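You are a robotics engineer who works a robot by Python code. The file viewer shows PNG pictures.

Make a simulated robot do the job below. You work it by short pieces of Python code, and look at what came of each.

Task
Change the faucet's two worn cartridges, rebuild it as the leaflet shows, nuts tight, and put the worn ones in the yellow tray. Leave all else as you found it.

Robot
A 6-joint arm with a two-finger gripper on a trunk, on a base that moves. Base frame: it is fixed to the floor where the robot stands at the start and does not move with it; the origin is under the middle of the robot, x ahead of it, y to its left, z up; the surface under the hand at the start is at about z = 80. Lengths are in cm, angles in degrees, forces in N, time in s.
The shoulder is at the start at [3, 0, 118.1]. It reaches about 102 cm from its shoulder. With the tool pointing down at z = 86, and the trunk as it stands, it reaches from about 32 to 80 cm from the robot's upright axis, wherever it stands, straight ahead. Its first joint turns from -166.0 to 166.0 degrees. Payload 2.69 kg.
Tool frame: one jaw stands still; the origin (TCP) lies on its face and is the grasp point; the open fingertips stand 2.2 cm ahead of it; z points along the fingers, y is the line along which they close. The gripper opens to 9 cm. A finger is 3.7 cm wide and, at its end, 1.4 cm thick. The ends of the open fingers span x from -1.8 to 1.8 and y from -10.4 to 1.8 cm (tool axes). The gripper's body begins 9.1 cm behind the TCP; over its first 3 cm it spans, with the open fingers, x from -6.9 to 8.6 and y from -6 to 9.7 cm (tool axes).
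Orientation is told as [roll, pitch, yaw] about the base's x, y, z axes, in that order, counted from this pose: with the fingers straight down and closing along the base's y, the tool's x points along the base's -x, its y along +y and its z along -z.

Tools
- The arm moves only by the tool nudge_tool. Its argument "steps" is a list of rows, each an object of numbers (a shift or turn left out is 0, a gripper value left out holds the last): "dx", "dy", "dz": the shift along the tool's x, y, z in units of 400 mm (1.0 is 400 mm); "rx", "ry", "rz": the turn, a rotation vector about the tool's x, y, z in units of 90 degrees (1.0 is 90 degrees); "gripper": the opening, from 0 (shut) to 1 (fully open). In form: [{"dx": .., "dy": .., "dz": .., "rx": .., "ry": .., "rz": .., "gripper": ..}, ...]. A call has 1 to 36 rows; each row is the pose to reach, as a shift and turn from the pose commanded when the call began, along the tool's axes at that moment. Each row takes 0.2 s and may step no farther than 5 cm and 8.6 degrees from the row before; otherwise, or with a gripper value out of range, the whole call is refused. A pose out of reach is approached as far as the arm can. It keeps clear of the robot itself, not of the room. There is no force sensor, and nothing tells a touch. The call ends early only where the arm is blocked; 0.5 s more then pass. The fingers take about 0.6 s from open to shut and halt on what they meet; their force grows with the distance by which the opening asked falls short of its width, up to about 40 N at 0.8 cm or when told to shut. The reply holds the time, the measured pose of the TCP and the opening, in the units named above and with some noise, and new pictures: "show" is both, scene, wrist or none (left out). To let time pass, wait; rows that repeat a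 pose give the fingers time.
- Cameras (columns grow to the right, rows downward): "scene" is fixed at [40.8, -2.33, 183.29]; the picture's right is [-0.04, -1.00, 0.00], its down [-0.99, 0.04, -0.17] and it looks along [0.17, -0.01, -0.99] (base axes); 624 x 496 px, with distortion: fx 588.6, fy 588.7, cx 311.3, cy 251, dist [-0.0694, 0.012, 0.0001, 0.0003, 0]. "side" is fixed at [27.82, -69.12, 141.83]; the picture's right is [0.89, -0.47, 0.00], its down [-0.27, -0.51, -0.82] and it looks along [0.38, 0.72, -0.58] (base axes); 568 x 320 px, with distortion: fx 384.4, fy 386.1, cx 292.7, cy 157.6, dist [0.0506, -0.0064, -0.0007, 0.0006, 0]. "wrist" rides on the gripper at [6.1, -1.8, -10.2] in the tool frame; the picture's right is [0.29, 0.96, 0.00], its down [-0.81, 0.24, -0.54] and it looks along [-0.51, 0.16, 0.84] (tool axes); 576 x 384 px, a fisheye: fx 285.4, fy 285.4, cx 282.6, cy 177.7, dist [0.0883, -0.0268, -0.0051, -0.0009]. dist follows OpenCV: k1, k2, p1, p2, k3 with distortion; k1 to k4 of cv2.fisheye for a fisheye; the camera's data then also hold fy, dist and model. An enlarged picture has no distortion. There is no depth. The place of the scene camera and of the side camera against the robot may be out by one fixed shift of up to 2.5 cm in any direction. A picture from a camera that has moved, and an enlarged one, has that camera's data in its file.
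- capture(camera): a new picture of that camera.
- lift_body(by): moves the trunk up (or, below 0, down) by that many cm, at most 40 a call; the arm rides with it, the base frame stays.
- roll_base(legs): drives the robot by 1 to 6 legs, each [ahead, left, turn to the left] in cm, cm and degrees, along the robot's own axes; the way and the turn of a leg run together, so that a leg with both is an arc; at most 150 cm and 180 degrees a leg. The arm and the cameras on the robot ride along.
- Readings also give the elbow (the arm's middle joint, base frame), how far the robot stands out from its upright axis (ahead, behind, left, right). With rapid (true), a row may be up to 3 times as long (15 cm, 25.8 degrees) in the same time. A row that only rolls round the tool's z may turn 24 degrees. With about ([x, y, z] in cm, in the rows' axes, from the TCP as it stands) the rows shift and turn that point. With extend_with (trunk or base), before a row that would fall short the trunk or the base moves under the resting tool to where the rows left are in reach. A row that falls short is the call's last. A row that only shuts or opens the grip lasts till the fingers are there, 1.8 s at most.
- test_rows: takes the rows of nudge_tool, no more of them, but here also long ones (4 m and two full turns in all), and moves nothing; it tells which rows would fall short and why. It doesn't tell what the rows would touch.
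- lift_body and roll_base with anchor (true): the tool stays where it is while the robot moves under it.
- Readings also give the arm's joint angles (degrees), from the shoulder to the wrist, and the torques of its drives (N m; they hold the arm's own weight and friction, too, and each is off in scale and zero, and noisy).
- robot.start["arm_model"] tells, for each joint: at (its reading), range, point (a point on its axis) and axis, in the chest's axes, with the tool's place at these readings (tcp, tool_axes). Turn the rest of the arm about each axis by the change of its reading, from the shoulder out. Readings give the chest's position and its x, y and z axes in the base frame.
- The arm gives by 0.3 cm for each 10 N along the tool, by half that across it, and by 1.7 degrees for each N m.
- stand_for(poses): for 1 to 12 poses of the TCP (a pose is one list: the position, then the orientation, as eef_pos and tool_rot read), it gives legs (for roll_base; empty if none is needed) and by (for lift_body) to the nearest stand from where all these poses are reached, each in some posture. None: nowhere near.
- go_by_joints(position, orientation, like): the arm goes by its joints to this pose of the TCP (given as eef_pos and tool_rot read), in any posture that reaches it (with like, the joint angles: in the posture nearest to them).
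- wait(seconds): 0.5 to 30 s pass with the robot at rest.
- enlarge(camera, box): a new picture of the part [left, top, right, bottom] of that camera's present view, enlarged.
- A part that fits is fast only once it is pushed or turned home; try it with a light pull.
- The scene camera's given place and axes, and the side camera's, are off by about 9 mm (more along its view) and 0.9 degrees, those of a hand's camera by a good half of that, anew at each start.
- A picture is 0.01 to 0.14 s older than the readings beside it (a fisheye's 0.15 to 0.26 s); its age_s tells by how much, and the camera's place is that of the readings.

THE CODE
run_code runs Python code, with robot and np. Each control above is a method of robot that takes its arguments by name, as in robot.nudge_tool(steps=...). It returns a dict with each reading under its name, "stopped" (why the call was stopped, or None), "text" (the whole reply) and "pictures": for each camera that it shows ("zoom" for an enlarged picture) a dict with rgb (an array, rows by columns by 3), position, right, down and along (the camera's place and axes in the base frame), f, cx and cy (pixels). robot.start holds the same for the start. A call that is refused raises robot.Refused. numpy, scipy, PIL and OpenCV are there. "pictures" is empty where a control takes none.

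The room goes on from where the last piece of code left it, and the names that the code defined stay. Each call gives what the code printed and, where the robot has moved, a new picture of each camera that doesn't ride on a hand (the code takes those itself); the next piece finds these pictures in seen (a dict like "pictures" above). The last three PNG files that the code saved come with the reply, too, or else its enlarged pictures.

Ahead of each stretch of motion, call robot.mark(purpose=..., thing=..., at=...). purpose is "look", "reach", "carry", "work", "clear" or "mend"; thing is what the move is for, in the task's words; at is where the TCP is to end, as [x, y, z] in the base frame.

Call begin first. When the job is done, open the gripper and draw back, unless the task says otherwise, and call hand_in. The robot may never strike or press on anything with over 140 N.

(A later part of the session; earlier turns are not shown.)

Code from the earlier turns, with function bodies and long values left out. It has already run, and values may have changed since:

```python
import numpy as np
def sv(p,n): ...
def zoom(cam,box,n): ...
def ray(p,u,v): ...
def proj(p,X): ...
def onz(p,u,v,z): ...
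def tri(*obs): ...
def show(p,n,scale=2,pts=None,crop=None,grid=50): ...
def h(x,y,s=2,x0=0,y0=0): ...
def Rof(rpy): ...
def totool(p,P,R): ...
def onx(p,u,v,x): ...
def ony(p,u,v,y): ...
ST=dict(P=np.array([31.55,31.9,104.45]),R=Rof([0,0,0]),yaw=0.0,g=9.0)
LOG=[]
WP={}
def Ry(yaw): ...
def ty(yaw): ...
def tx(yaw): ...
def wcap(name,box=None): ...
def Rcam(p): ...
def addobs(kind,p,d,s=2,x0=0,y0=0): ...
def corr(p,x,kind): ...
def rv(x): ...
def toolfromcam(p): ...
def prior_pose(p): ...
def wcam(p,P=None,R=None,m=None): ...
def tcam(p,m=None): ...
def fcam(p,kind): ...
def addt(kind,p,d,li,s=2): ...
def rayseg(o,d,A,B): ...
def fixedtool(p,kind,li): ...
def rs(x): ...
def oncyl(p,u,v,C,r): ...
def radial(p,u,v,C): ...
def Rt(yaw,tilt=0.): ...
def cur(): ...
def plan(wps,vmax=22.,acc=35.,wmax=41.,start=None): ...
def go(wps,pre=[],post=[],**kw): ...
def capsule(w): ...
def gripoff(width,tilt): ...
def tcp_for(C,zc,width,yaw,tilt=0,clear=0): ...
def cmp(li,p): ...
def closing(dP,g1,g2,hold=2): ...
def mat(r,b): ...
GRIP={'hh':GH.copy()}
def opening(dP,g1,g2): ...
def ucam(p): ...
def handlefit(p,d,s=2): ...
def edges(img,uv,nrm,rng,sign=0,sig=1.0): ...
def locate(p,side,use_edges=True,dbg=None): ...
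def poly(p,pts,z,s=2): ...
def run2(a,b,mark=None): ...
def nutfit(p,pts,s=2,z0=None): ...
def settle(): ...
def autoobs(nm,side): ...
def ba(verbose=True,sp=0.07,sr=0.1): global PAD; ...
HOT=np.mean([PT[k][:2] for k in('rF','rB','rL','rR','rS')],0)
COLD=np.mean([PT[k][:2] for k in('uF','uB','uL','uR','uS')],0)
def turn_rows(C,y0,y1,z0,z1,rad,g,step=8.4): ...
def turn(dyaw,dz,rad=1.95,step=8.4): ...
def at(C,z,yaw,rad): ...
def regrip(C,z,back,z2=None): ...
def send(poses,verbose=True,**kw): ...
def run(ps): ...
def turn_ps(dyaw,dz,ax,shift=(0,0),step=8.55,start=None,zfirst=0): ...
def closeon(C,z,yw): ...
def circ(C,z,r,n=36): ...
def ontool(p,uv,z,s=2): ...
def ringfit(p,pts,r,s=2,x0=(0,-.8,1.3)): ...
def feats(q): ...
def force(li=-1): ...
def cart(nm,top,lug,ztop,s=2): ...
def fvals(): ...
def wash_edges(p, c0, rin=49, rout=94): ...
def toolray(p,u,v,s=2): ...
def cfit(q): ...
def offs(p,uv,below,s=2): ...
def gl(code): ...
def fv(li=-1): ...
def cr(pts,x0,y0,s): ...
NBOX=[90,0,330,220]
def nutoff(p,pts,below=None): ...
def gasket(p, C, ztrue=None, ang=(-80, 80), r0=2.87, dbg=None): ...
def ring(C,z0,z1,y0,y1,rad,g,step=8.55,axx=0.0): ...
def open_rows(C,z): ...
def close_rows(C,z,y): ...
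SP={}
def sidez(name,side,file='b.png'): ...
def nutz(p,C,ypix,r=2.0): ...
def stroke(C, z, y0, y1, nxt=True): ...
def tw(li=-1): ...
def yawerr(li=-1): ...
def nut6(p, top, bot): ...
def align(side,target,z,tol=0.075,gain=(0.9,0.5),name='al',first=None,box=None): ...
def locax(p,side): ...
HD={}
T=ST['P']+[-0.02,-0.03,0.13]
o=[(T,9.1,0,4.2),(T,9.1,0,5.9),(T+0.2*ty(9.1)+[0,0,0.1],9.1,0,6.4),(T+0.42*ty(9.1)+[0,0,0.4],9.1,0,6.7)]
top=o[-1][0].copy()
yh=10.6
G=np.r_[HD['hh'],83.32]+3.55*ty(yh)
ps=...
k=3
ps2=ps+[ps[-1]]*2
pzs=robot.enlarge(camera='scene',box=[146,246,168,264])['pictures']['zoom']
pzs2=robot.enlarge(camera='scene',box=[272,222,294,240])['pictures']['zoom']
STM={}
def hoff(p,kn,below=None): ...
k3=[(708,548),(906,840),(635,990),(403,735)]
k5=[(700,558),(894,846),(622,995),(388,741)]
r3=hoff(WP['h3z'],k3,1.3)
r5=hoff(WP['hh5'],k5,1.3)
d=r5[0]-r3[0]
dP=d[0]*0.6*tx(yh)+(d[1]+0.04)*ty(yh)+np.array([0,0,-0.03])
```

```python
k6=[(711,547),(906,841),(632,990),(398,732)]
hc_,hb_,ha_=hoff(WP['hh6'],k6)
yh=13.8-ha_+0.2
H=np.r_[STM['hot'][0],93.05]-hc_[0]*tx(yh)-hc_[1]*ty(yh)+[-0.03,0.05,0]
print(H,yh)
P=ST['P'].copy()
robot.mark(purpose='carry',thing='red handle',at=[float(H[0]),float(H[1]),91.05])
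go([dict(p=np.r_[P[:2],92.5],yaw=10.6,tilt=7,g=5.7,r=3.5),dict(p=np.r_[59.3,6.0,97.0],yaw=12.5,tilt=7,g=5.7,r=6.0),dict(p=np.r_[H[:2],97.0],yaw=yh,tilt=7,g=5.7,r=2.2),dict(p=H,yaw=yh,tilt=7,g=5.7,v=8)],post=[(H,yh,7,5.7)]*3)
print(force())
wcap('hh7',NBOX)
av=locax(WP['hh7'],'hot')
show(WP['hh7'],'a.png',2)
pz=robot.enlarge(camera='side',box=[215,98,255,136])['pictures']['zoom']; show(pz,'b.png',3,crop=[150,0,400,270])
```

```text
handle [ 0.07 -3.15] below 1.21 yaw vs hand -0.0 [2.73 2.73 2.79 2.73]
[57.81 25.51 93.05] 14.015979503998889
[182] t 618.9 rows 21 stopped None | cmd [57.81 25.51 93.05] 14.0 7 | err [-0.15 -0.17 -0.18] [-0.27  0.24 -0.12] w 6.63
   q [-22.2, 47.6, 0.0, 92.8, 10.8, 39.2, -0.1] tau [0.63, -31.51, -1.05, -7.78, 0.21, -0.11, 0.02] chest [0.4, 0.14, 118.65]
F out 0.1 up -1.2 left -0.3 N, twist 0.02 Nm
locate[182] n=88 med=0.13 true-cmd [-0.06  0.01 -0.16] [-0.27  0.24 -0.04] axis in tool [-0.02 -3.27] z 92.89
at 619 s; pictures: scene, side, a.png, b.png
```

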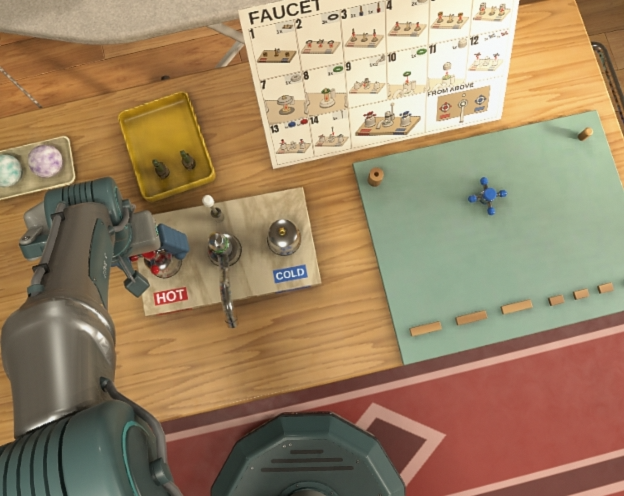

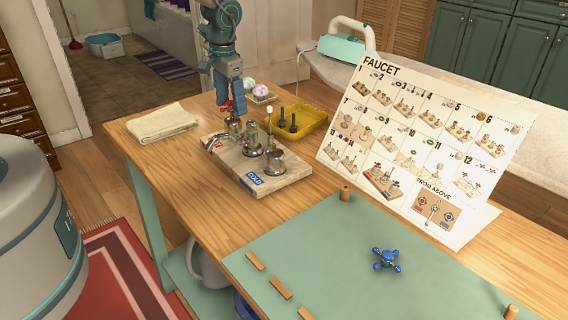

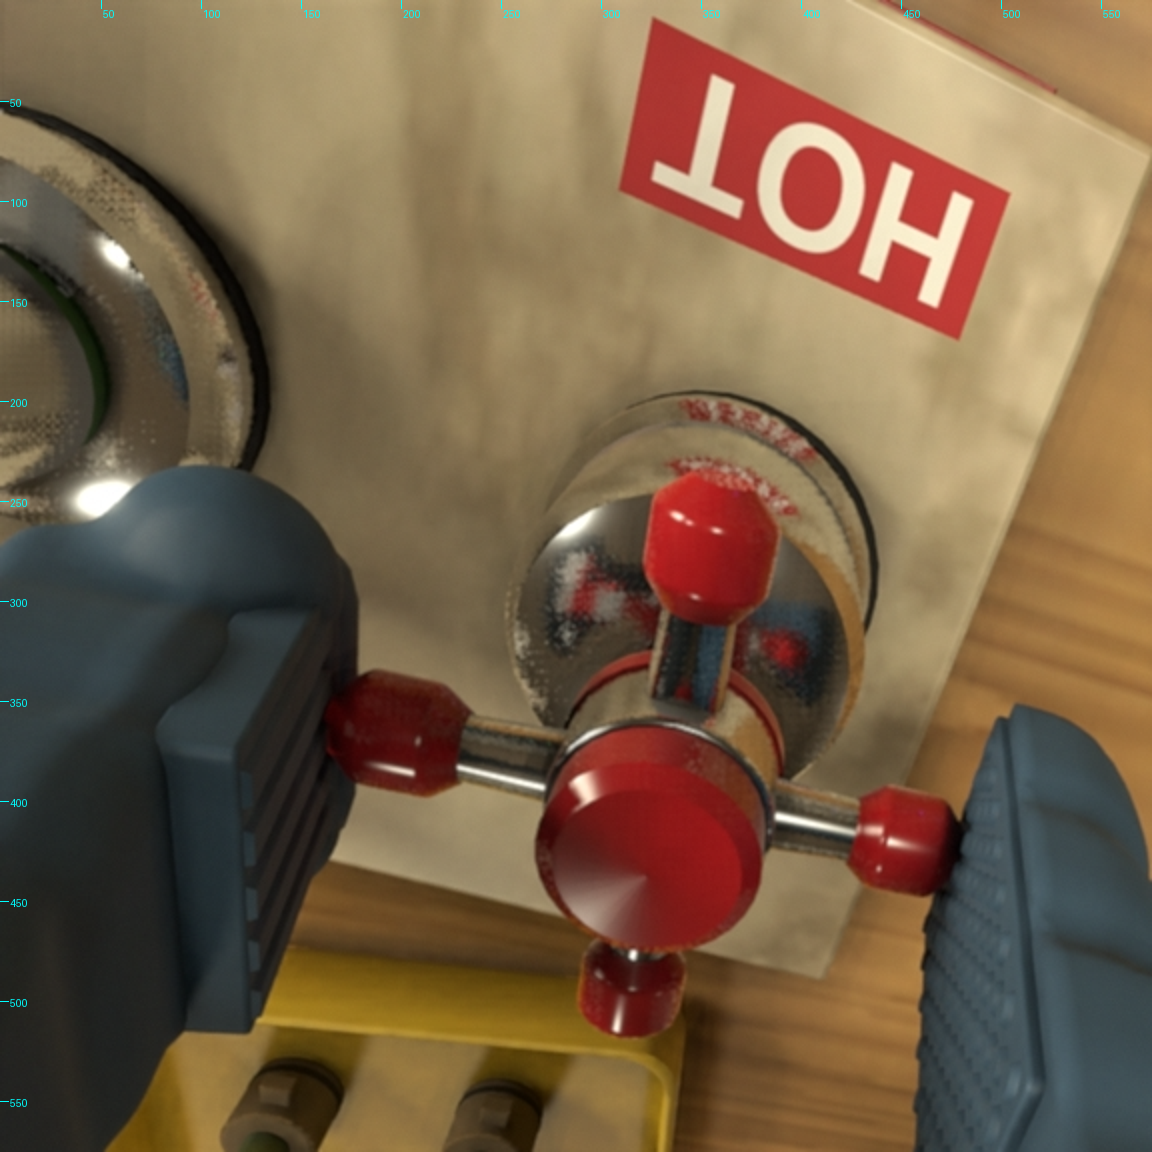

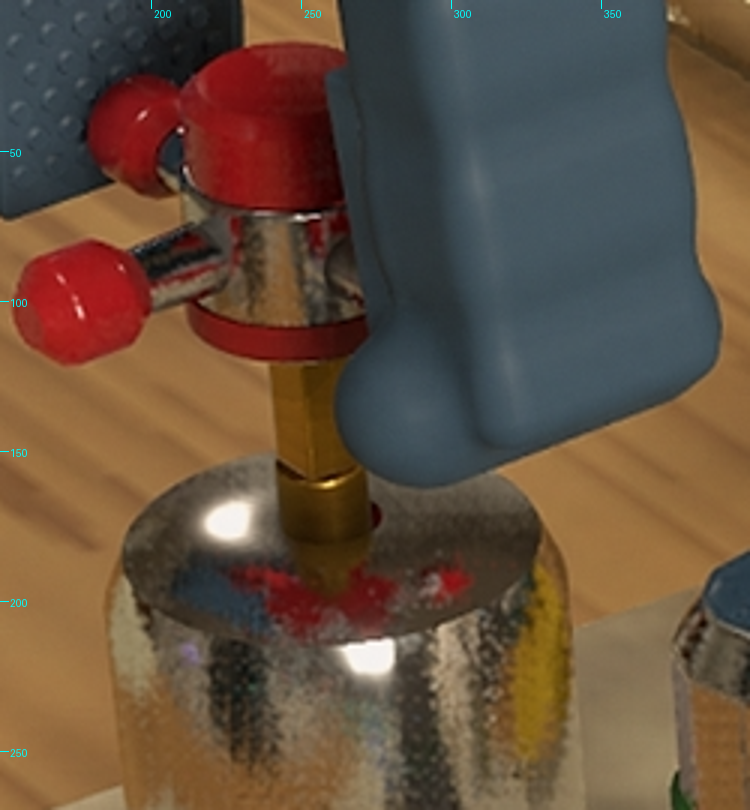

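```python
tgt=np.array([0.0,-3.17])
ok=align('hot',tgt,92.95,first=av,name='hh8',gain=(0.9,0.4),tol=0.08)
print(ok)
if ok:
    A=ST['P'].copy()
    run([(np.r_[A[:2],z],yh,7,5.7) for z in (92.8,92.6,92.4,92.2)])
    print(force()); f=fv()
wcap('hh9',NBOX)
locate(WP['hh9'],'hot')
show(WP['hh9'],'a.png',2)
pz=robot.enlarge(camera='side',box=[215,98,255,136])['pictures']['zoom']; show(pz,'b.png',3,crop=[150,0,400,270])
```

```text
[183] t 619.6 rows 3 stopped None | cmd [57.84 25.47 92.95] 14.0 7.0 | err [ 0.13 -0.23 -0.19] [-0.27  0.24 -0.22] w 6.59
   q [-22.1, 47.7, 0.0, 92.6, 10.7, 39.2, -0.2] tau [0.5, -31.68, -1.05, -7.43, 0.01, -0.14, 0.11] chest [0.41, 0.15, 118.65]
locate[183] n=88 med=0.10 true-cmd [ 0.02 -0.25 -0.16] [-0.23  0.24 -0.14] axis in tool [ 0.02 -2.95] z 92.79
[184] t 620.3 rows 3 stopped None | cmd [57.8  25.55 92.95] 14.0 7.0 | err [ 0.06 -0.08 -0.13] [-0.27  0.24 -0.22] w 6.64
   q [-22.2, 47.8, 0.0, 92.6, 10.7, 39.3, 0.0] tau [1.13, -31.32, -0.87, -7.7, 0.21, -0.14, -0.06] chest [0.41, 0.15, 118.65]
locate[184] n=88 med=0.09 true-cmd [ 0.05 -0.21 -0.16] [-0.26  0.26 -0.14] axis in tool [ 0.04 -3.07] z 92.79
[185] t 621.0 rows 3 stopped None | cmd [57.75 25.58 92.95] 14.0 7.0 | err [ 0.04 -0.28 -0.12] [-0.27  0.24 -0.22] w 6.64
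   q [-22.2, 47.7, 0.0, 92.8, 10.7, 39.1, 0.0] tau [0.85, -30.8, -0.83, -8.18, 0.15, -0.07, -0.04] chest [0.41, 0.15, 118.65]
locate[185] n=88 med=0.12 true-cmd [-0.03 -0.26 -0.16] [-0.25  0.24 -0.17] axis in tool [-0.09 -3.08] z 92.79
False
locate[185] n=88 med=0.10 true-cmd [-0.03 -0.26 -0.16] [-0.25  0.24 -0.16] axis in tool [-0.09 -3.08] z 92.79
at 621 s; pictures: scene, side, a.png, b.png
```

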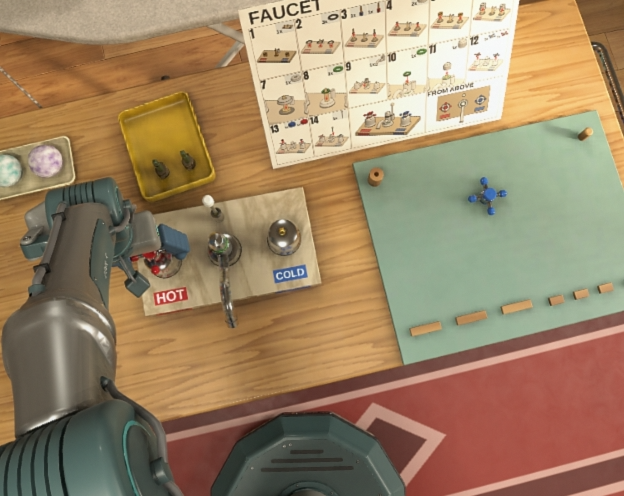

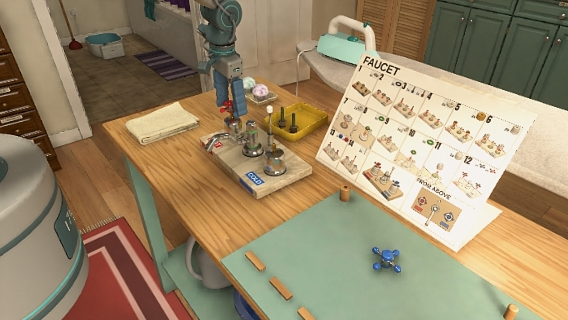

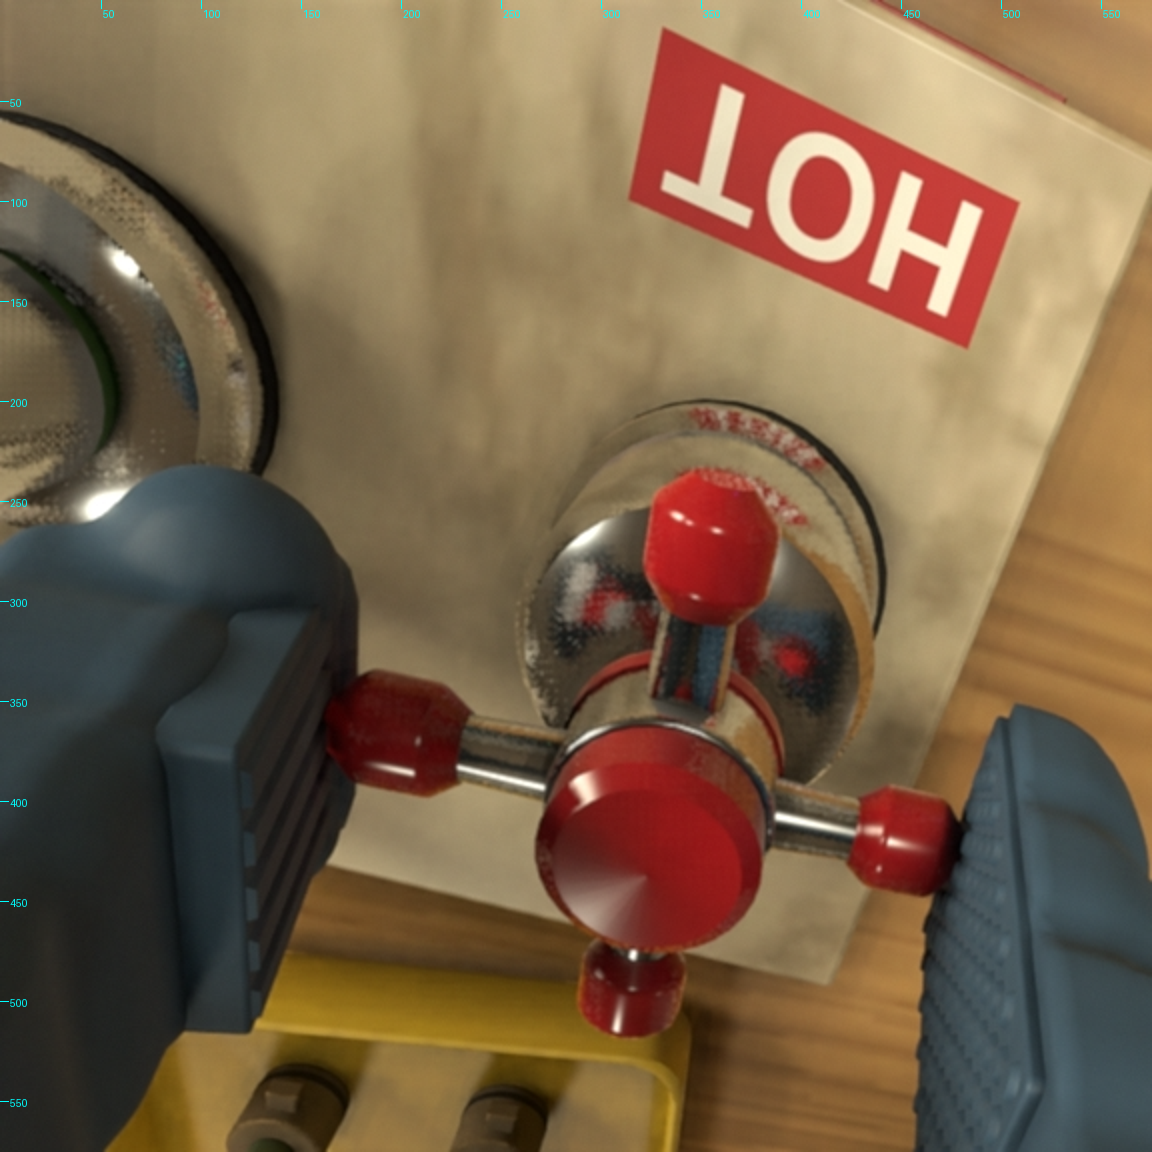

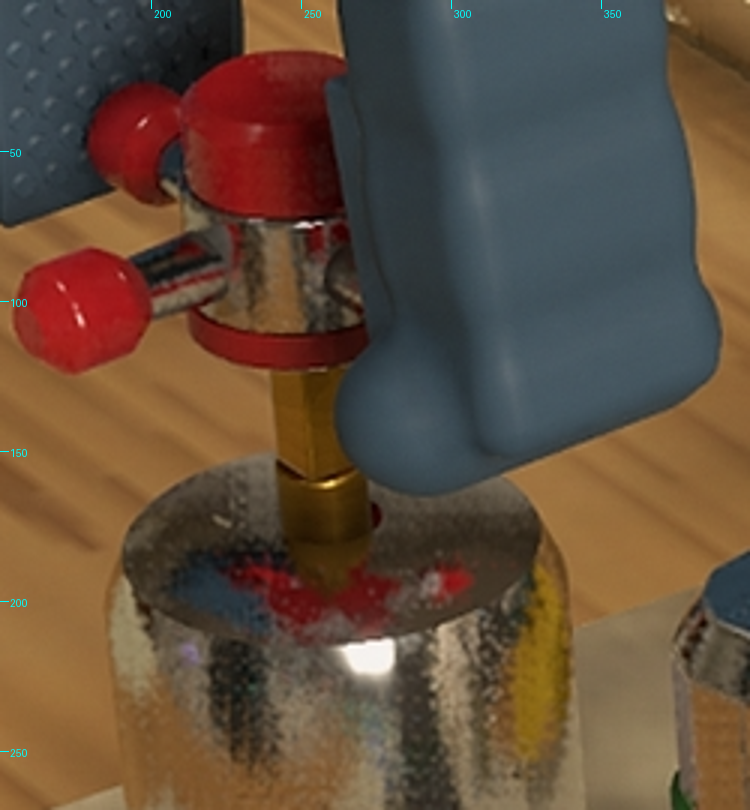

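```python
A=ST['P']-0.035*tx(yh)+0.085*ty(yh)
run([(np.r_[A[:2],z],yh,7,5.7) for z in (92.92,92.8,92.62,92.42,92.25,92.25)])
print(force()); f=fv()
wcap('hh10',NBOX)
locate(WP['hh10'],'hot')
show(WP['hh10'],'a.png',2)
pz=robot.enlarge(camera='side',box=[215,98,255,136])['pictures']['zoom']; show(pz,'b.png',3,crop=[150,0,400,270])
```

```text
[186] t 622.3 rows 6 stopped None | cmd [57.77 25.67 92.25] 14.0 7 | err [ 0.01 -0.15  0.01] [-0.63  0.05 -0.11] w 6.64
   q [-22.5, 48.3, 0.0, 92.4, 10.3, 38.8, 0.6] tau [-0.93, -28.28, -1.04, -7.55, 0.79, -0.23, -0.07] chest [0.37, 0.1, 118.65]
F out -0.9 up 3.5 left -2.7 N, twist -0.07 Nm
locate[186] n=88 med=0.10 true-cmd [-0.01 -0.1   0.1 ] [-0.6   0.15 -0.15] axis in tool [ 0.   -3.31] z 92.35
at 622 s; pictures: scene, side, a.png, b.png
```

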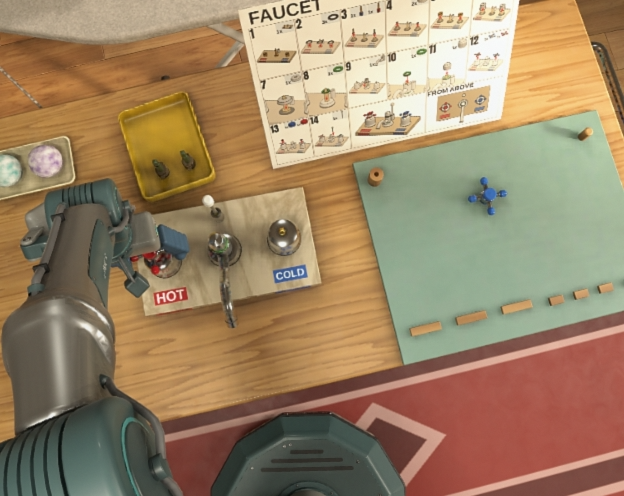

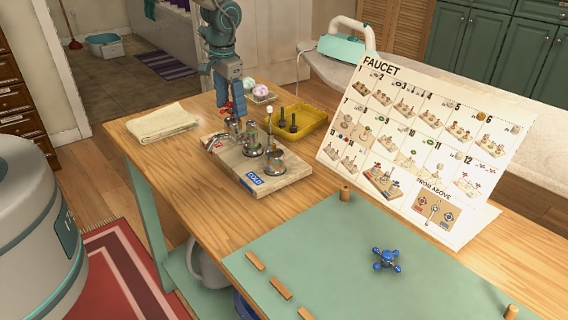

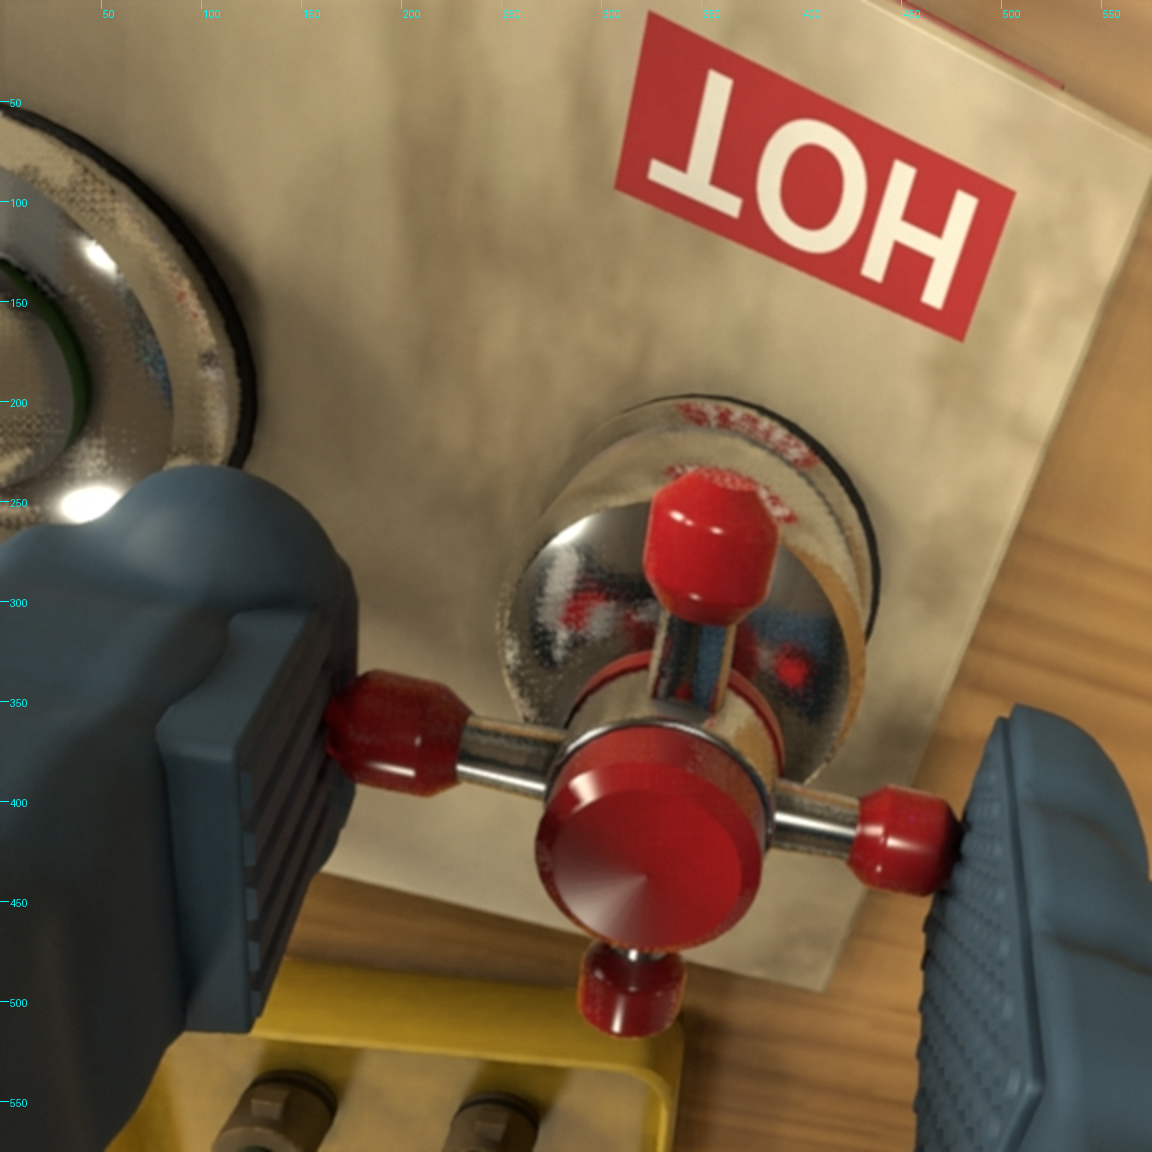

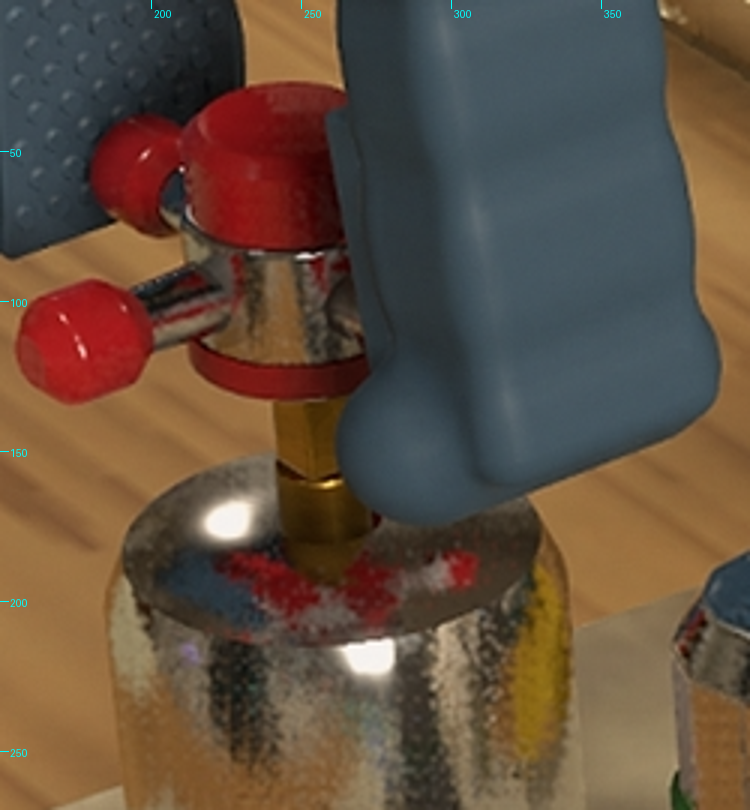

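```python
A=ST['P']-0.11*ty(yh)
run([(np.r_[A[:2],z],yh,7,5.7) for z in (92.25,92.15,91.95,91.8,91.8)])
print(force()); f=fv()
wcap('hh11',NBOX)
locate(WP['hh11'],'hot')
pz=robot.enlarge(camera='side',box=[215,98,255,136])['pictures']['zoom']; show(pz,'b.png',3,crop=[150,0,400,270])
```

```text
[187] t 623.4 rows 5 stopped None | cmd [57.79 25.57 91.8 ] 14.0 7 | err [ 0.07 -0.01 -0.03] [-0.27  0.24 -0.02] w 6.64
   q [-22.3, 48.8, 0.0, 92.5, 10.9, 38.3, -0.2] tau [0.8, -31.26, -1.18, -7.64, 0.37, -0.08, 0.05] chest [0.42, 0.15, 118.65]
F out 0.1 up -0.7 left 0.0 N, twist 0.05 Nm
locate[187] n=88 med=0.11 true-cmd [-0.02 -0.08  0.09] [-0.3   0.25 -0.03] axis in tool [-0.   -3.23] z 91.89
at 623 s; pictures: scene, side, b.png
```

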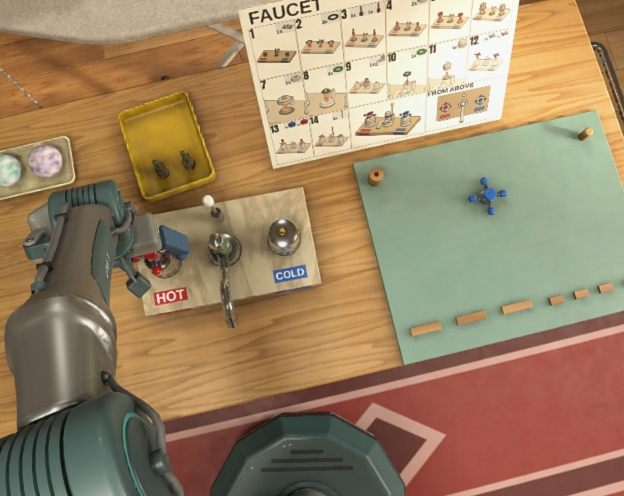

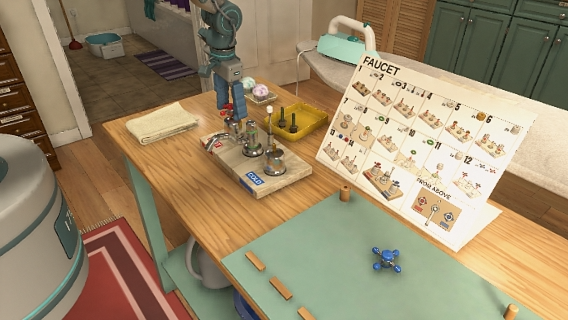

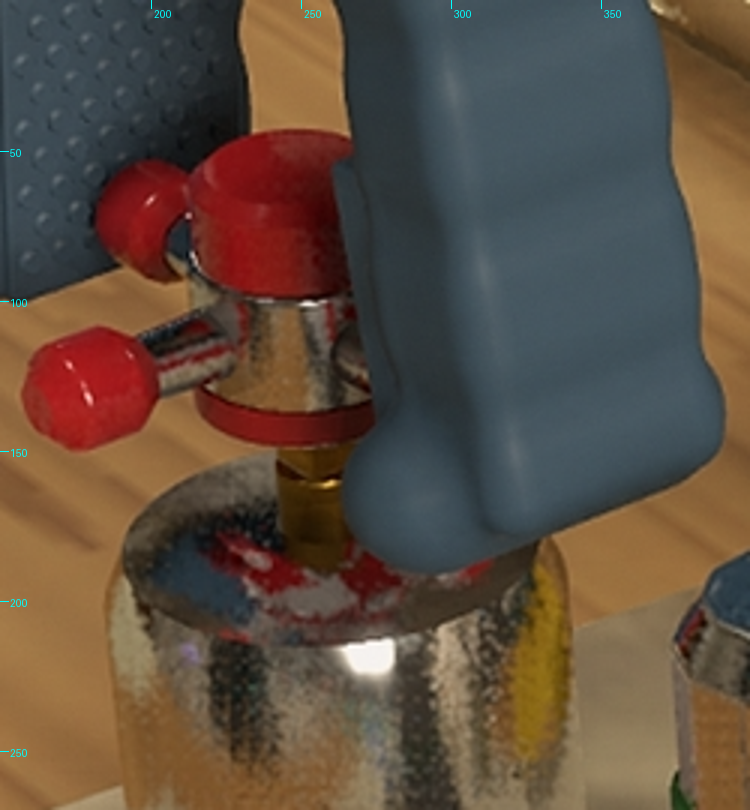

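```python
A=ST['P']-0.02*ty(yh)
robot.mark(purpose='work',thing='red handle',at=[float(A[0]),float(A[1]),90.7])
run([(np.r_[A[:2],z],yh,7,5.7) for z in (91.55,91.25,90.95,90.75,90.65,90.65,90.65)])
print(force()); f=fv()
wcap('hh12',NBOX)
locate(WP['hh12'],'hot')
show(WP['hh12'],'a.png',2)
pz=robot.enlarge(camera='side',box=[215,98,255,136])['pictures']['zoom']; show(pz,'b.png',3,crop=[150,0,400,270])
```

```text
[188] t 624.9 rows 7 stopped None | cmd [57.8  25.55 90.65] 14.0 7 | err [ 0.01 -0.15  0.33] [-0.34 -0.29  0.08] w 6.57
   q [-22.3, 49.5, 0.0, 92.6, 10.9, 37.0, -0.4] tau [2.28, -23.46, -1.01, -4.23, -0.52, 0.05, -0.03] chest [0.47, 0.28, 118.59]
F out 0.4 up 11.9 left 2.3 N, twist -0.03 Nm
locate[188] n=88 med=0.13 true-cmd [-0.03 -0.11  0.29] [-0.35 -0.28  0.03] axis in tool [-0.02 -3.18] z 90.94
at 625 s; pictures: scene, side, a.png, b.png
```

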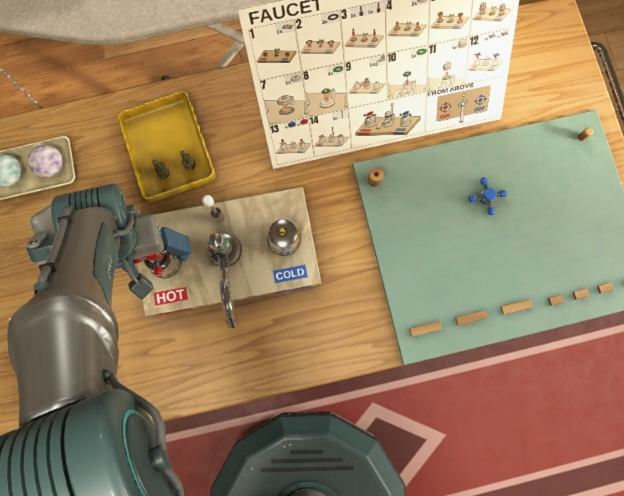

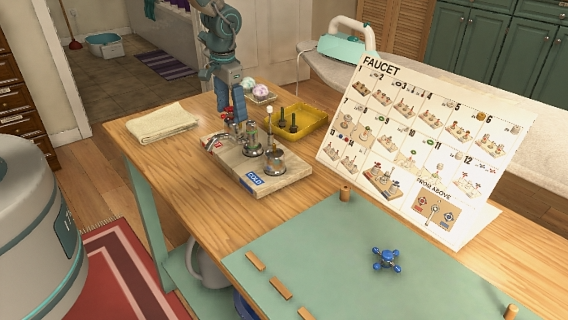

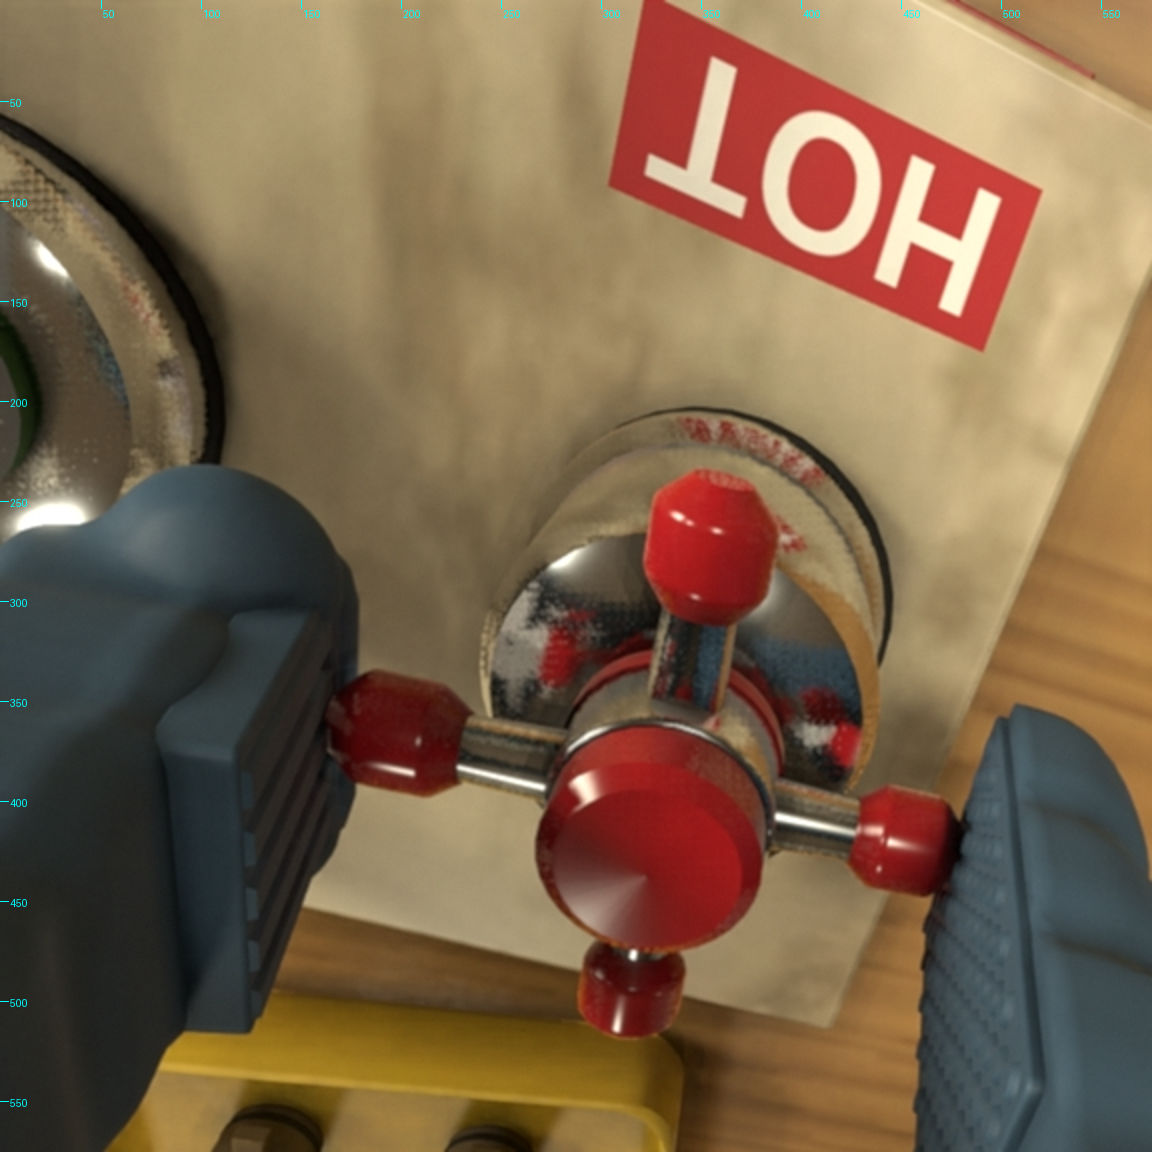

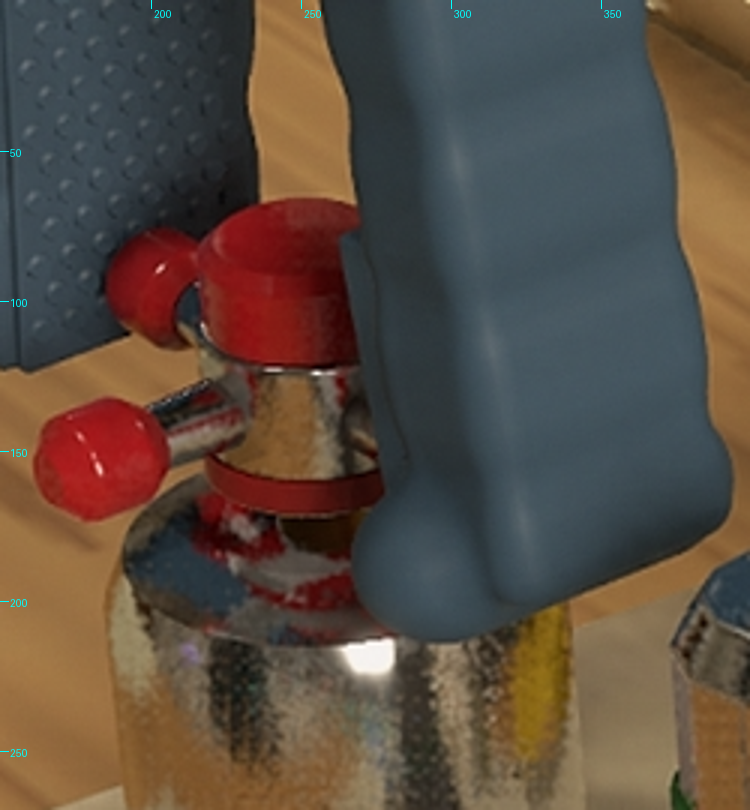

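```python
SP['hpress']=pz
A=ST['P'].copy()
run([(np.r_[A[:2],z],yh,7,5.7) for z in (91.0,91.25,91.25,91.25)])
print(force()); f=fv()
wcap('hh13',NBOX)
locate(WP['hh13'],'hot')
pz=robot.enlarge(camera='side',box=[215,98,255,136])['pictures']['zoom']; show(pz,'b.png',3,crop=[150,0,400,270]); SP['hpull']=pz
```

```text
[189] t 625.8 rows 4 stopped None | cmd [57.8  25.55 91.25] 14.0 7 | err [-0.05 -0.07 -0.3 ] [ 0.07  0.12 -0.12] w 6.57
   q [-22.1, 49.5, 0.0, 92.5, 11.7, 37.4, -1.0] tau [1.33, -32.7, -0.83, -7.9, -0.29, -0.31, -0.03] chest [0.43, 0.05, 118.54]
F out -0.6 up -1.8 left 0.8 N, twist -0.03 Nm
locate[189] n=87 med=0.11 true-cmd [ 0.05 -0.12 -0.25] [ 0.11  0.12 -0.1 ] axis in tool [ 0.06 -3.16] z 91.0
at 626 s; pictures: scene, side, b.png
```

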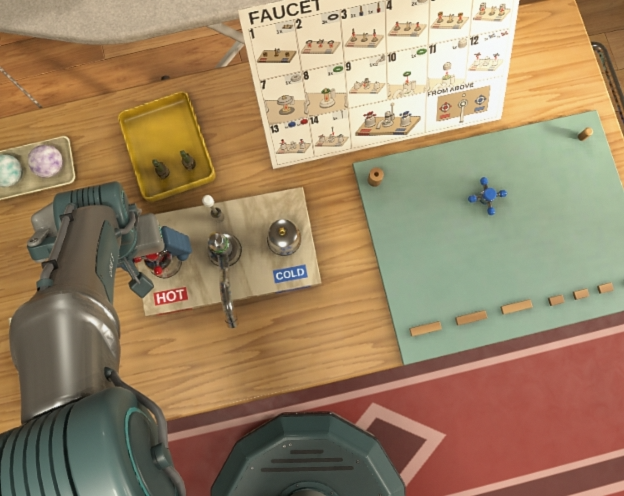

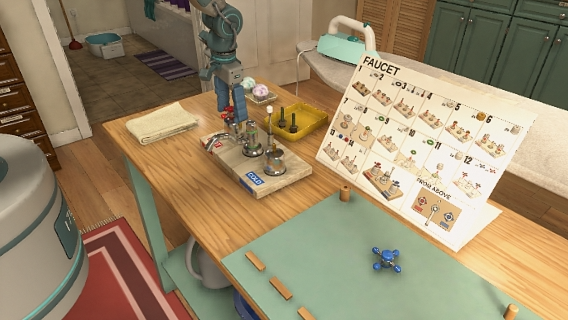

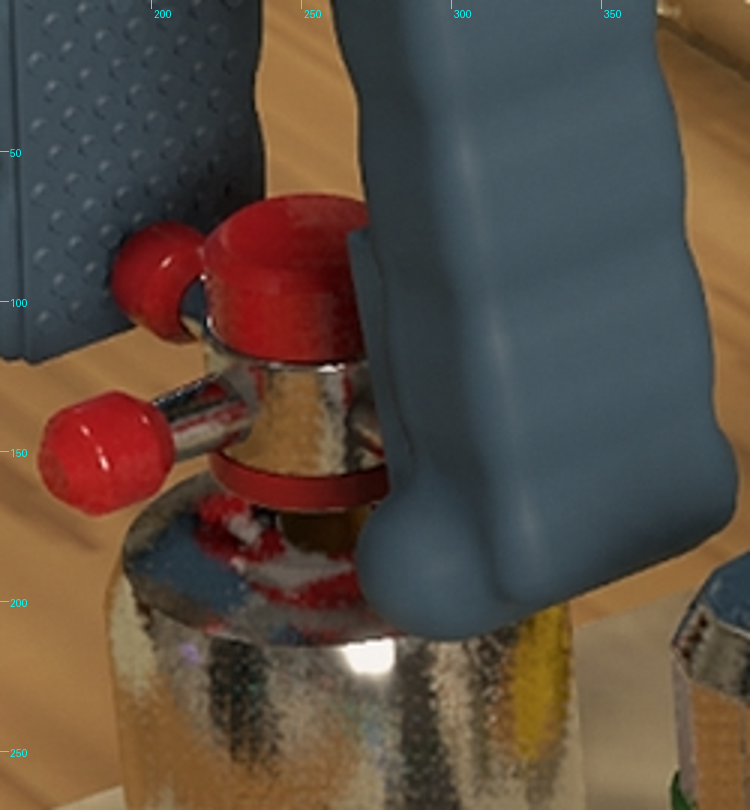

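```python
run([(np.r_[A[:2],z],yh,7,5.7) for z in (91.45,91.45,91.45)])
print(force()); f=fv()
wcap('hh14',NBOX)
locate(WP['hh14'],'hot')
pz=robot.enlarge(camera='side',box=[215,98,255,136])['pictures']['zoom']; show(pz,'b.png',3,crop=[150,0,400,270]); SP['hpull2']=pz
```

```text
[190] t 626.5 rows 3 stopped None | cmd [57.8  25.55 91.45] 14.0 7 | err [ 0.12 -0.03 -0.23] [ 0.07  0.12 -0.22] w 6.57
   q [-22.1, 49.4, 0.0, 92.4, 11.6, 37.7, -0.9] tau [1.64, -32.37, -1.02, -9.3, -0.25, -0.63, -0.1] chest [0.4, 0.04, 118.55]
F out -2.3 up -1.7 left 1.3 N, twist -0.10 Nm
locate[190] n=87 med=0.10 true-cmd [ 0.06 -0.11 -0.25] [ 0.05  0.16 -0.17] axis in tool [ 0.07 -3.16] z 91.2
at 627 s; pictures: scene, side, b.png
```

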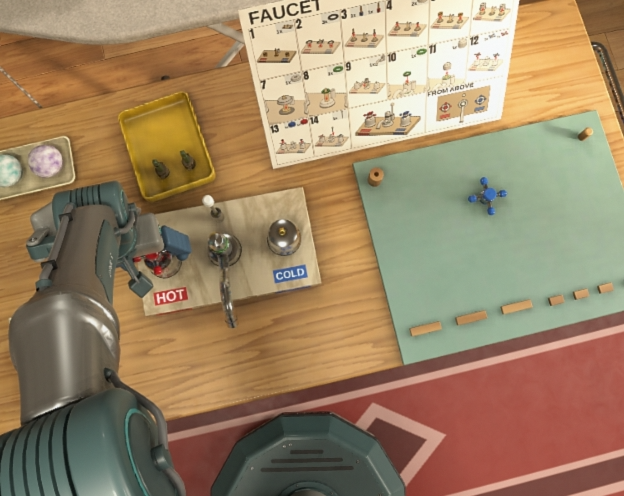

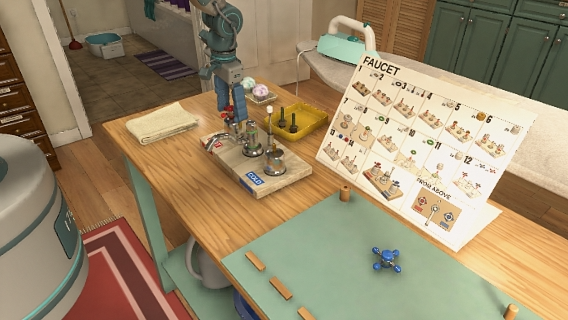

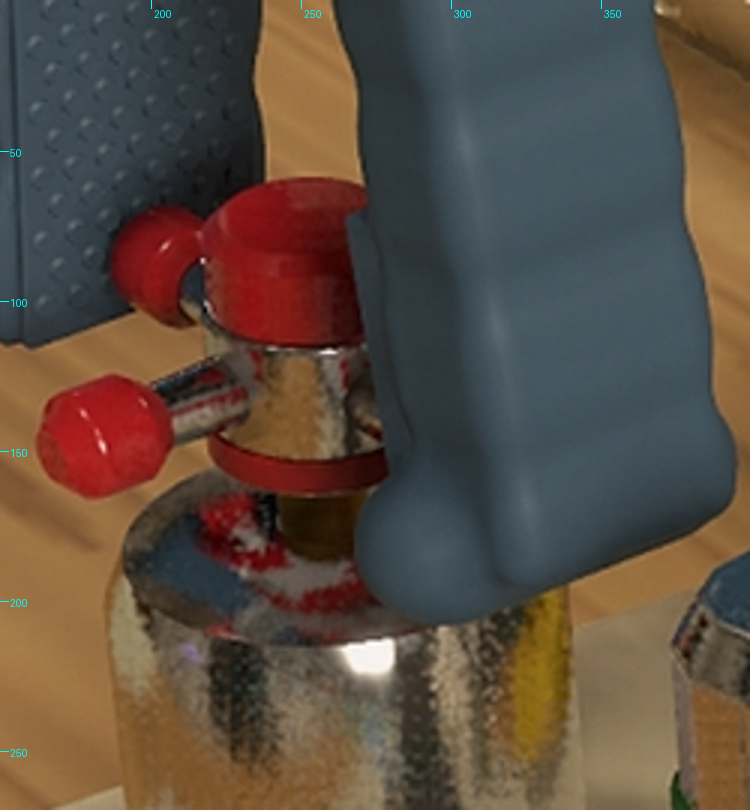

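```python
robot.mark(purpose='mend',thing='red handle',at=[float(A[0]),float(A[1]),90.1])
A=ST['P']+0.03*tx(yh)
run([(np.r_[A[:2],z],yh,7,5.7) for z in (91.9,92.6,93.15,93.2,92.9,92.6,92.35,92.1,91.9)])
print(force()); f=fv()
if f[1]<4:
    for zs in ((91.5,91.2,91.0,90.9),(90.6,90.3,90.1,90.1,90.1)):
        run([(np.r_[A[:2],z],yh,7,5.7) for z in zs])
        print(force())
wcap('hh15',NBOX)
locate(WP['hh15'],'hot')
show(WP['hh15'],'a.png',2)
pz=robot.enlarge(camera='side',box=[215,98,255,136])['pictures']['zoom']; show(pz,'b.png',3,crop=[150,0,400,270]); SP['hpress2']=pz
for nm in ('D1','D2','D3','D4','D5','D6','D7','D8','D9','D10','D11','S1'):
    if nm in globals():
        v=globals()[nm]; print(nm,type(v), (list(v.keys())[:8] if isinstance(v,dict) else None))
```

```text
[191] t 628.6 rows 9 stopped None | cmd [57.77 25.54 91.9 ] 14.0 7 | err [-0.04 -0.16 -0.16] [ 0.1   0.02 -0.02] w 6.57
   q [-22.2, 48.7, 0.0, 92.8, 11.4, 37.9, -0.8] tau [0.82, -31.55, -1.01, -7.58, -0.01, -0.18, 0.02] chest [0.43, 0.04, 118.55]
F out -0.2 up -0.7 left 0.0 N, twist 0.02 Nm
[192] t 629.6 rows 4 stopped None | cmd [57.77 25.54 90.9 ] 14.0 7 | err [ 0.04 -0.2   0.11] [-0.07 -0.12 -0.12] w 6.57
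   q [-22.2, 49.5, 0.0, 92.6, 11.3, 37.2, -0.7] tau [1.52, -28.27, -0.98, -7.11, -0.35, -0.22, 0.04] chest [0.39, 0.04, 118.55]
F out -0.8 up 4.0 left 1.1 N, twist 0.04 Nm
[193] t 630.7 rows 5 stopped None | cmd [57.77 25.54 90.1 ] 14.0 7 | err [ 0.02 -0.07  0.82] [-0.92 -0.43 -0.22] w 6.65
   q [-22.5, 50.0, 0.0, 91.9, 9.9, 37.4, 1.0] tau [2.43, -16.97, -0.99, -4.31, -0.63, -1.24, -0.18] chest [0.16, 0.09, 118.66]
F out -5.2 up 24.4 left 2.6 N, twist -0.18 Nm
locate[193] n=88 med=0.13 true-cmd [ 0.02 -0.09  0.82] [-0.89 -0.36 -0.28] axis in tool [ 0.01 -3.19] z 90.92
D1 <class 'dict'> ['position', 'right', 'down', 'along', 'f', 'cx', 'cy', 'age_s']
D2 <class 'dict'> ['position', 'right', 'down', 'along', 'f', 'cx', 'cy', 'age_s']
D3 <class 'dict'> ['position', 'right', 'down', 'along', 'f', 'cx', 'cy', 'age_s']
D8 <class 'dict'> ['position', 'right', 'down', 'along', 'f', 'cx', 'cy', 'age_s']
D9 <class 'dict'> ['position', 'right', 'down', 'along', 'f', 'cx', 'cy', 'age_s']
D10 <class 'dict'> ['position', 'right', 'down', 'along', 'f', 'cx', 'cy', 'age_s']
D11 <class 'dict'> ['position', 'right', 'down', 'along', 'f', 'cx', 'cy', 'age_s']
S1 <class 'dict'> ['position', 'right', 'down', 'along', 'f', 'cx', 'cy', 'age_s']
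at 631 s; pictures: scene, side, a.png, b.png
```

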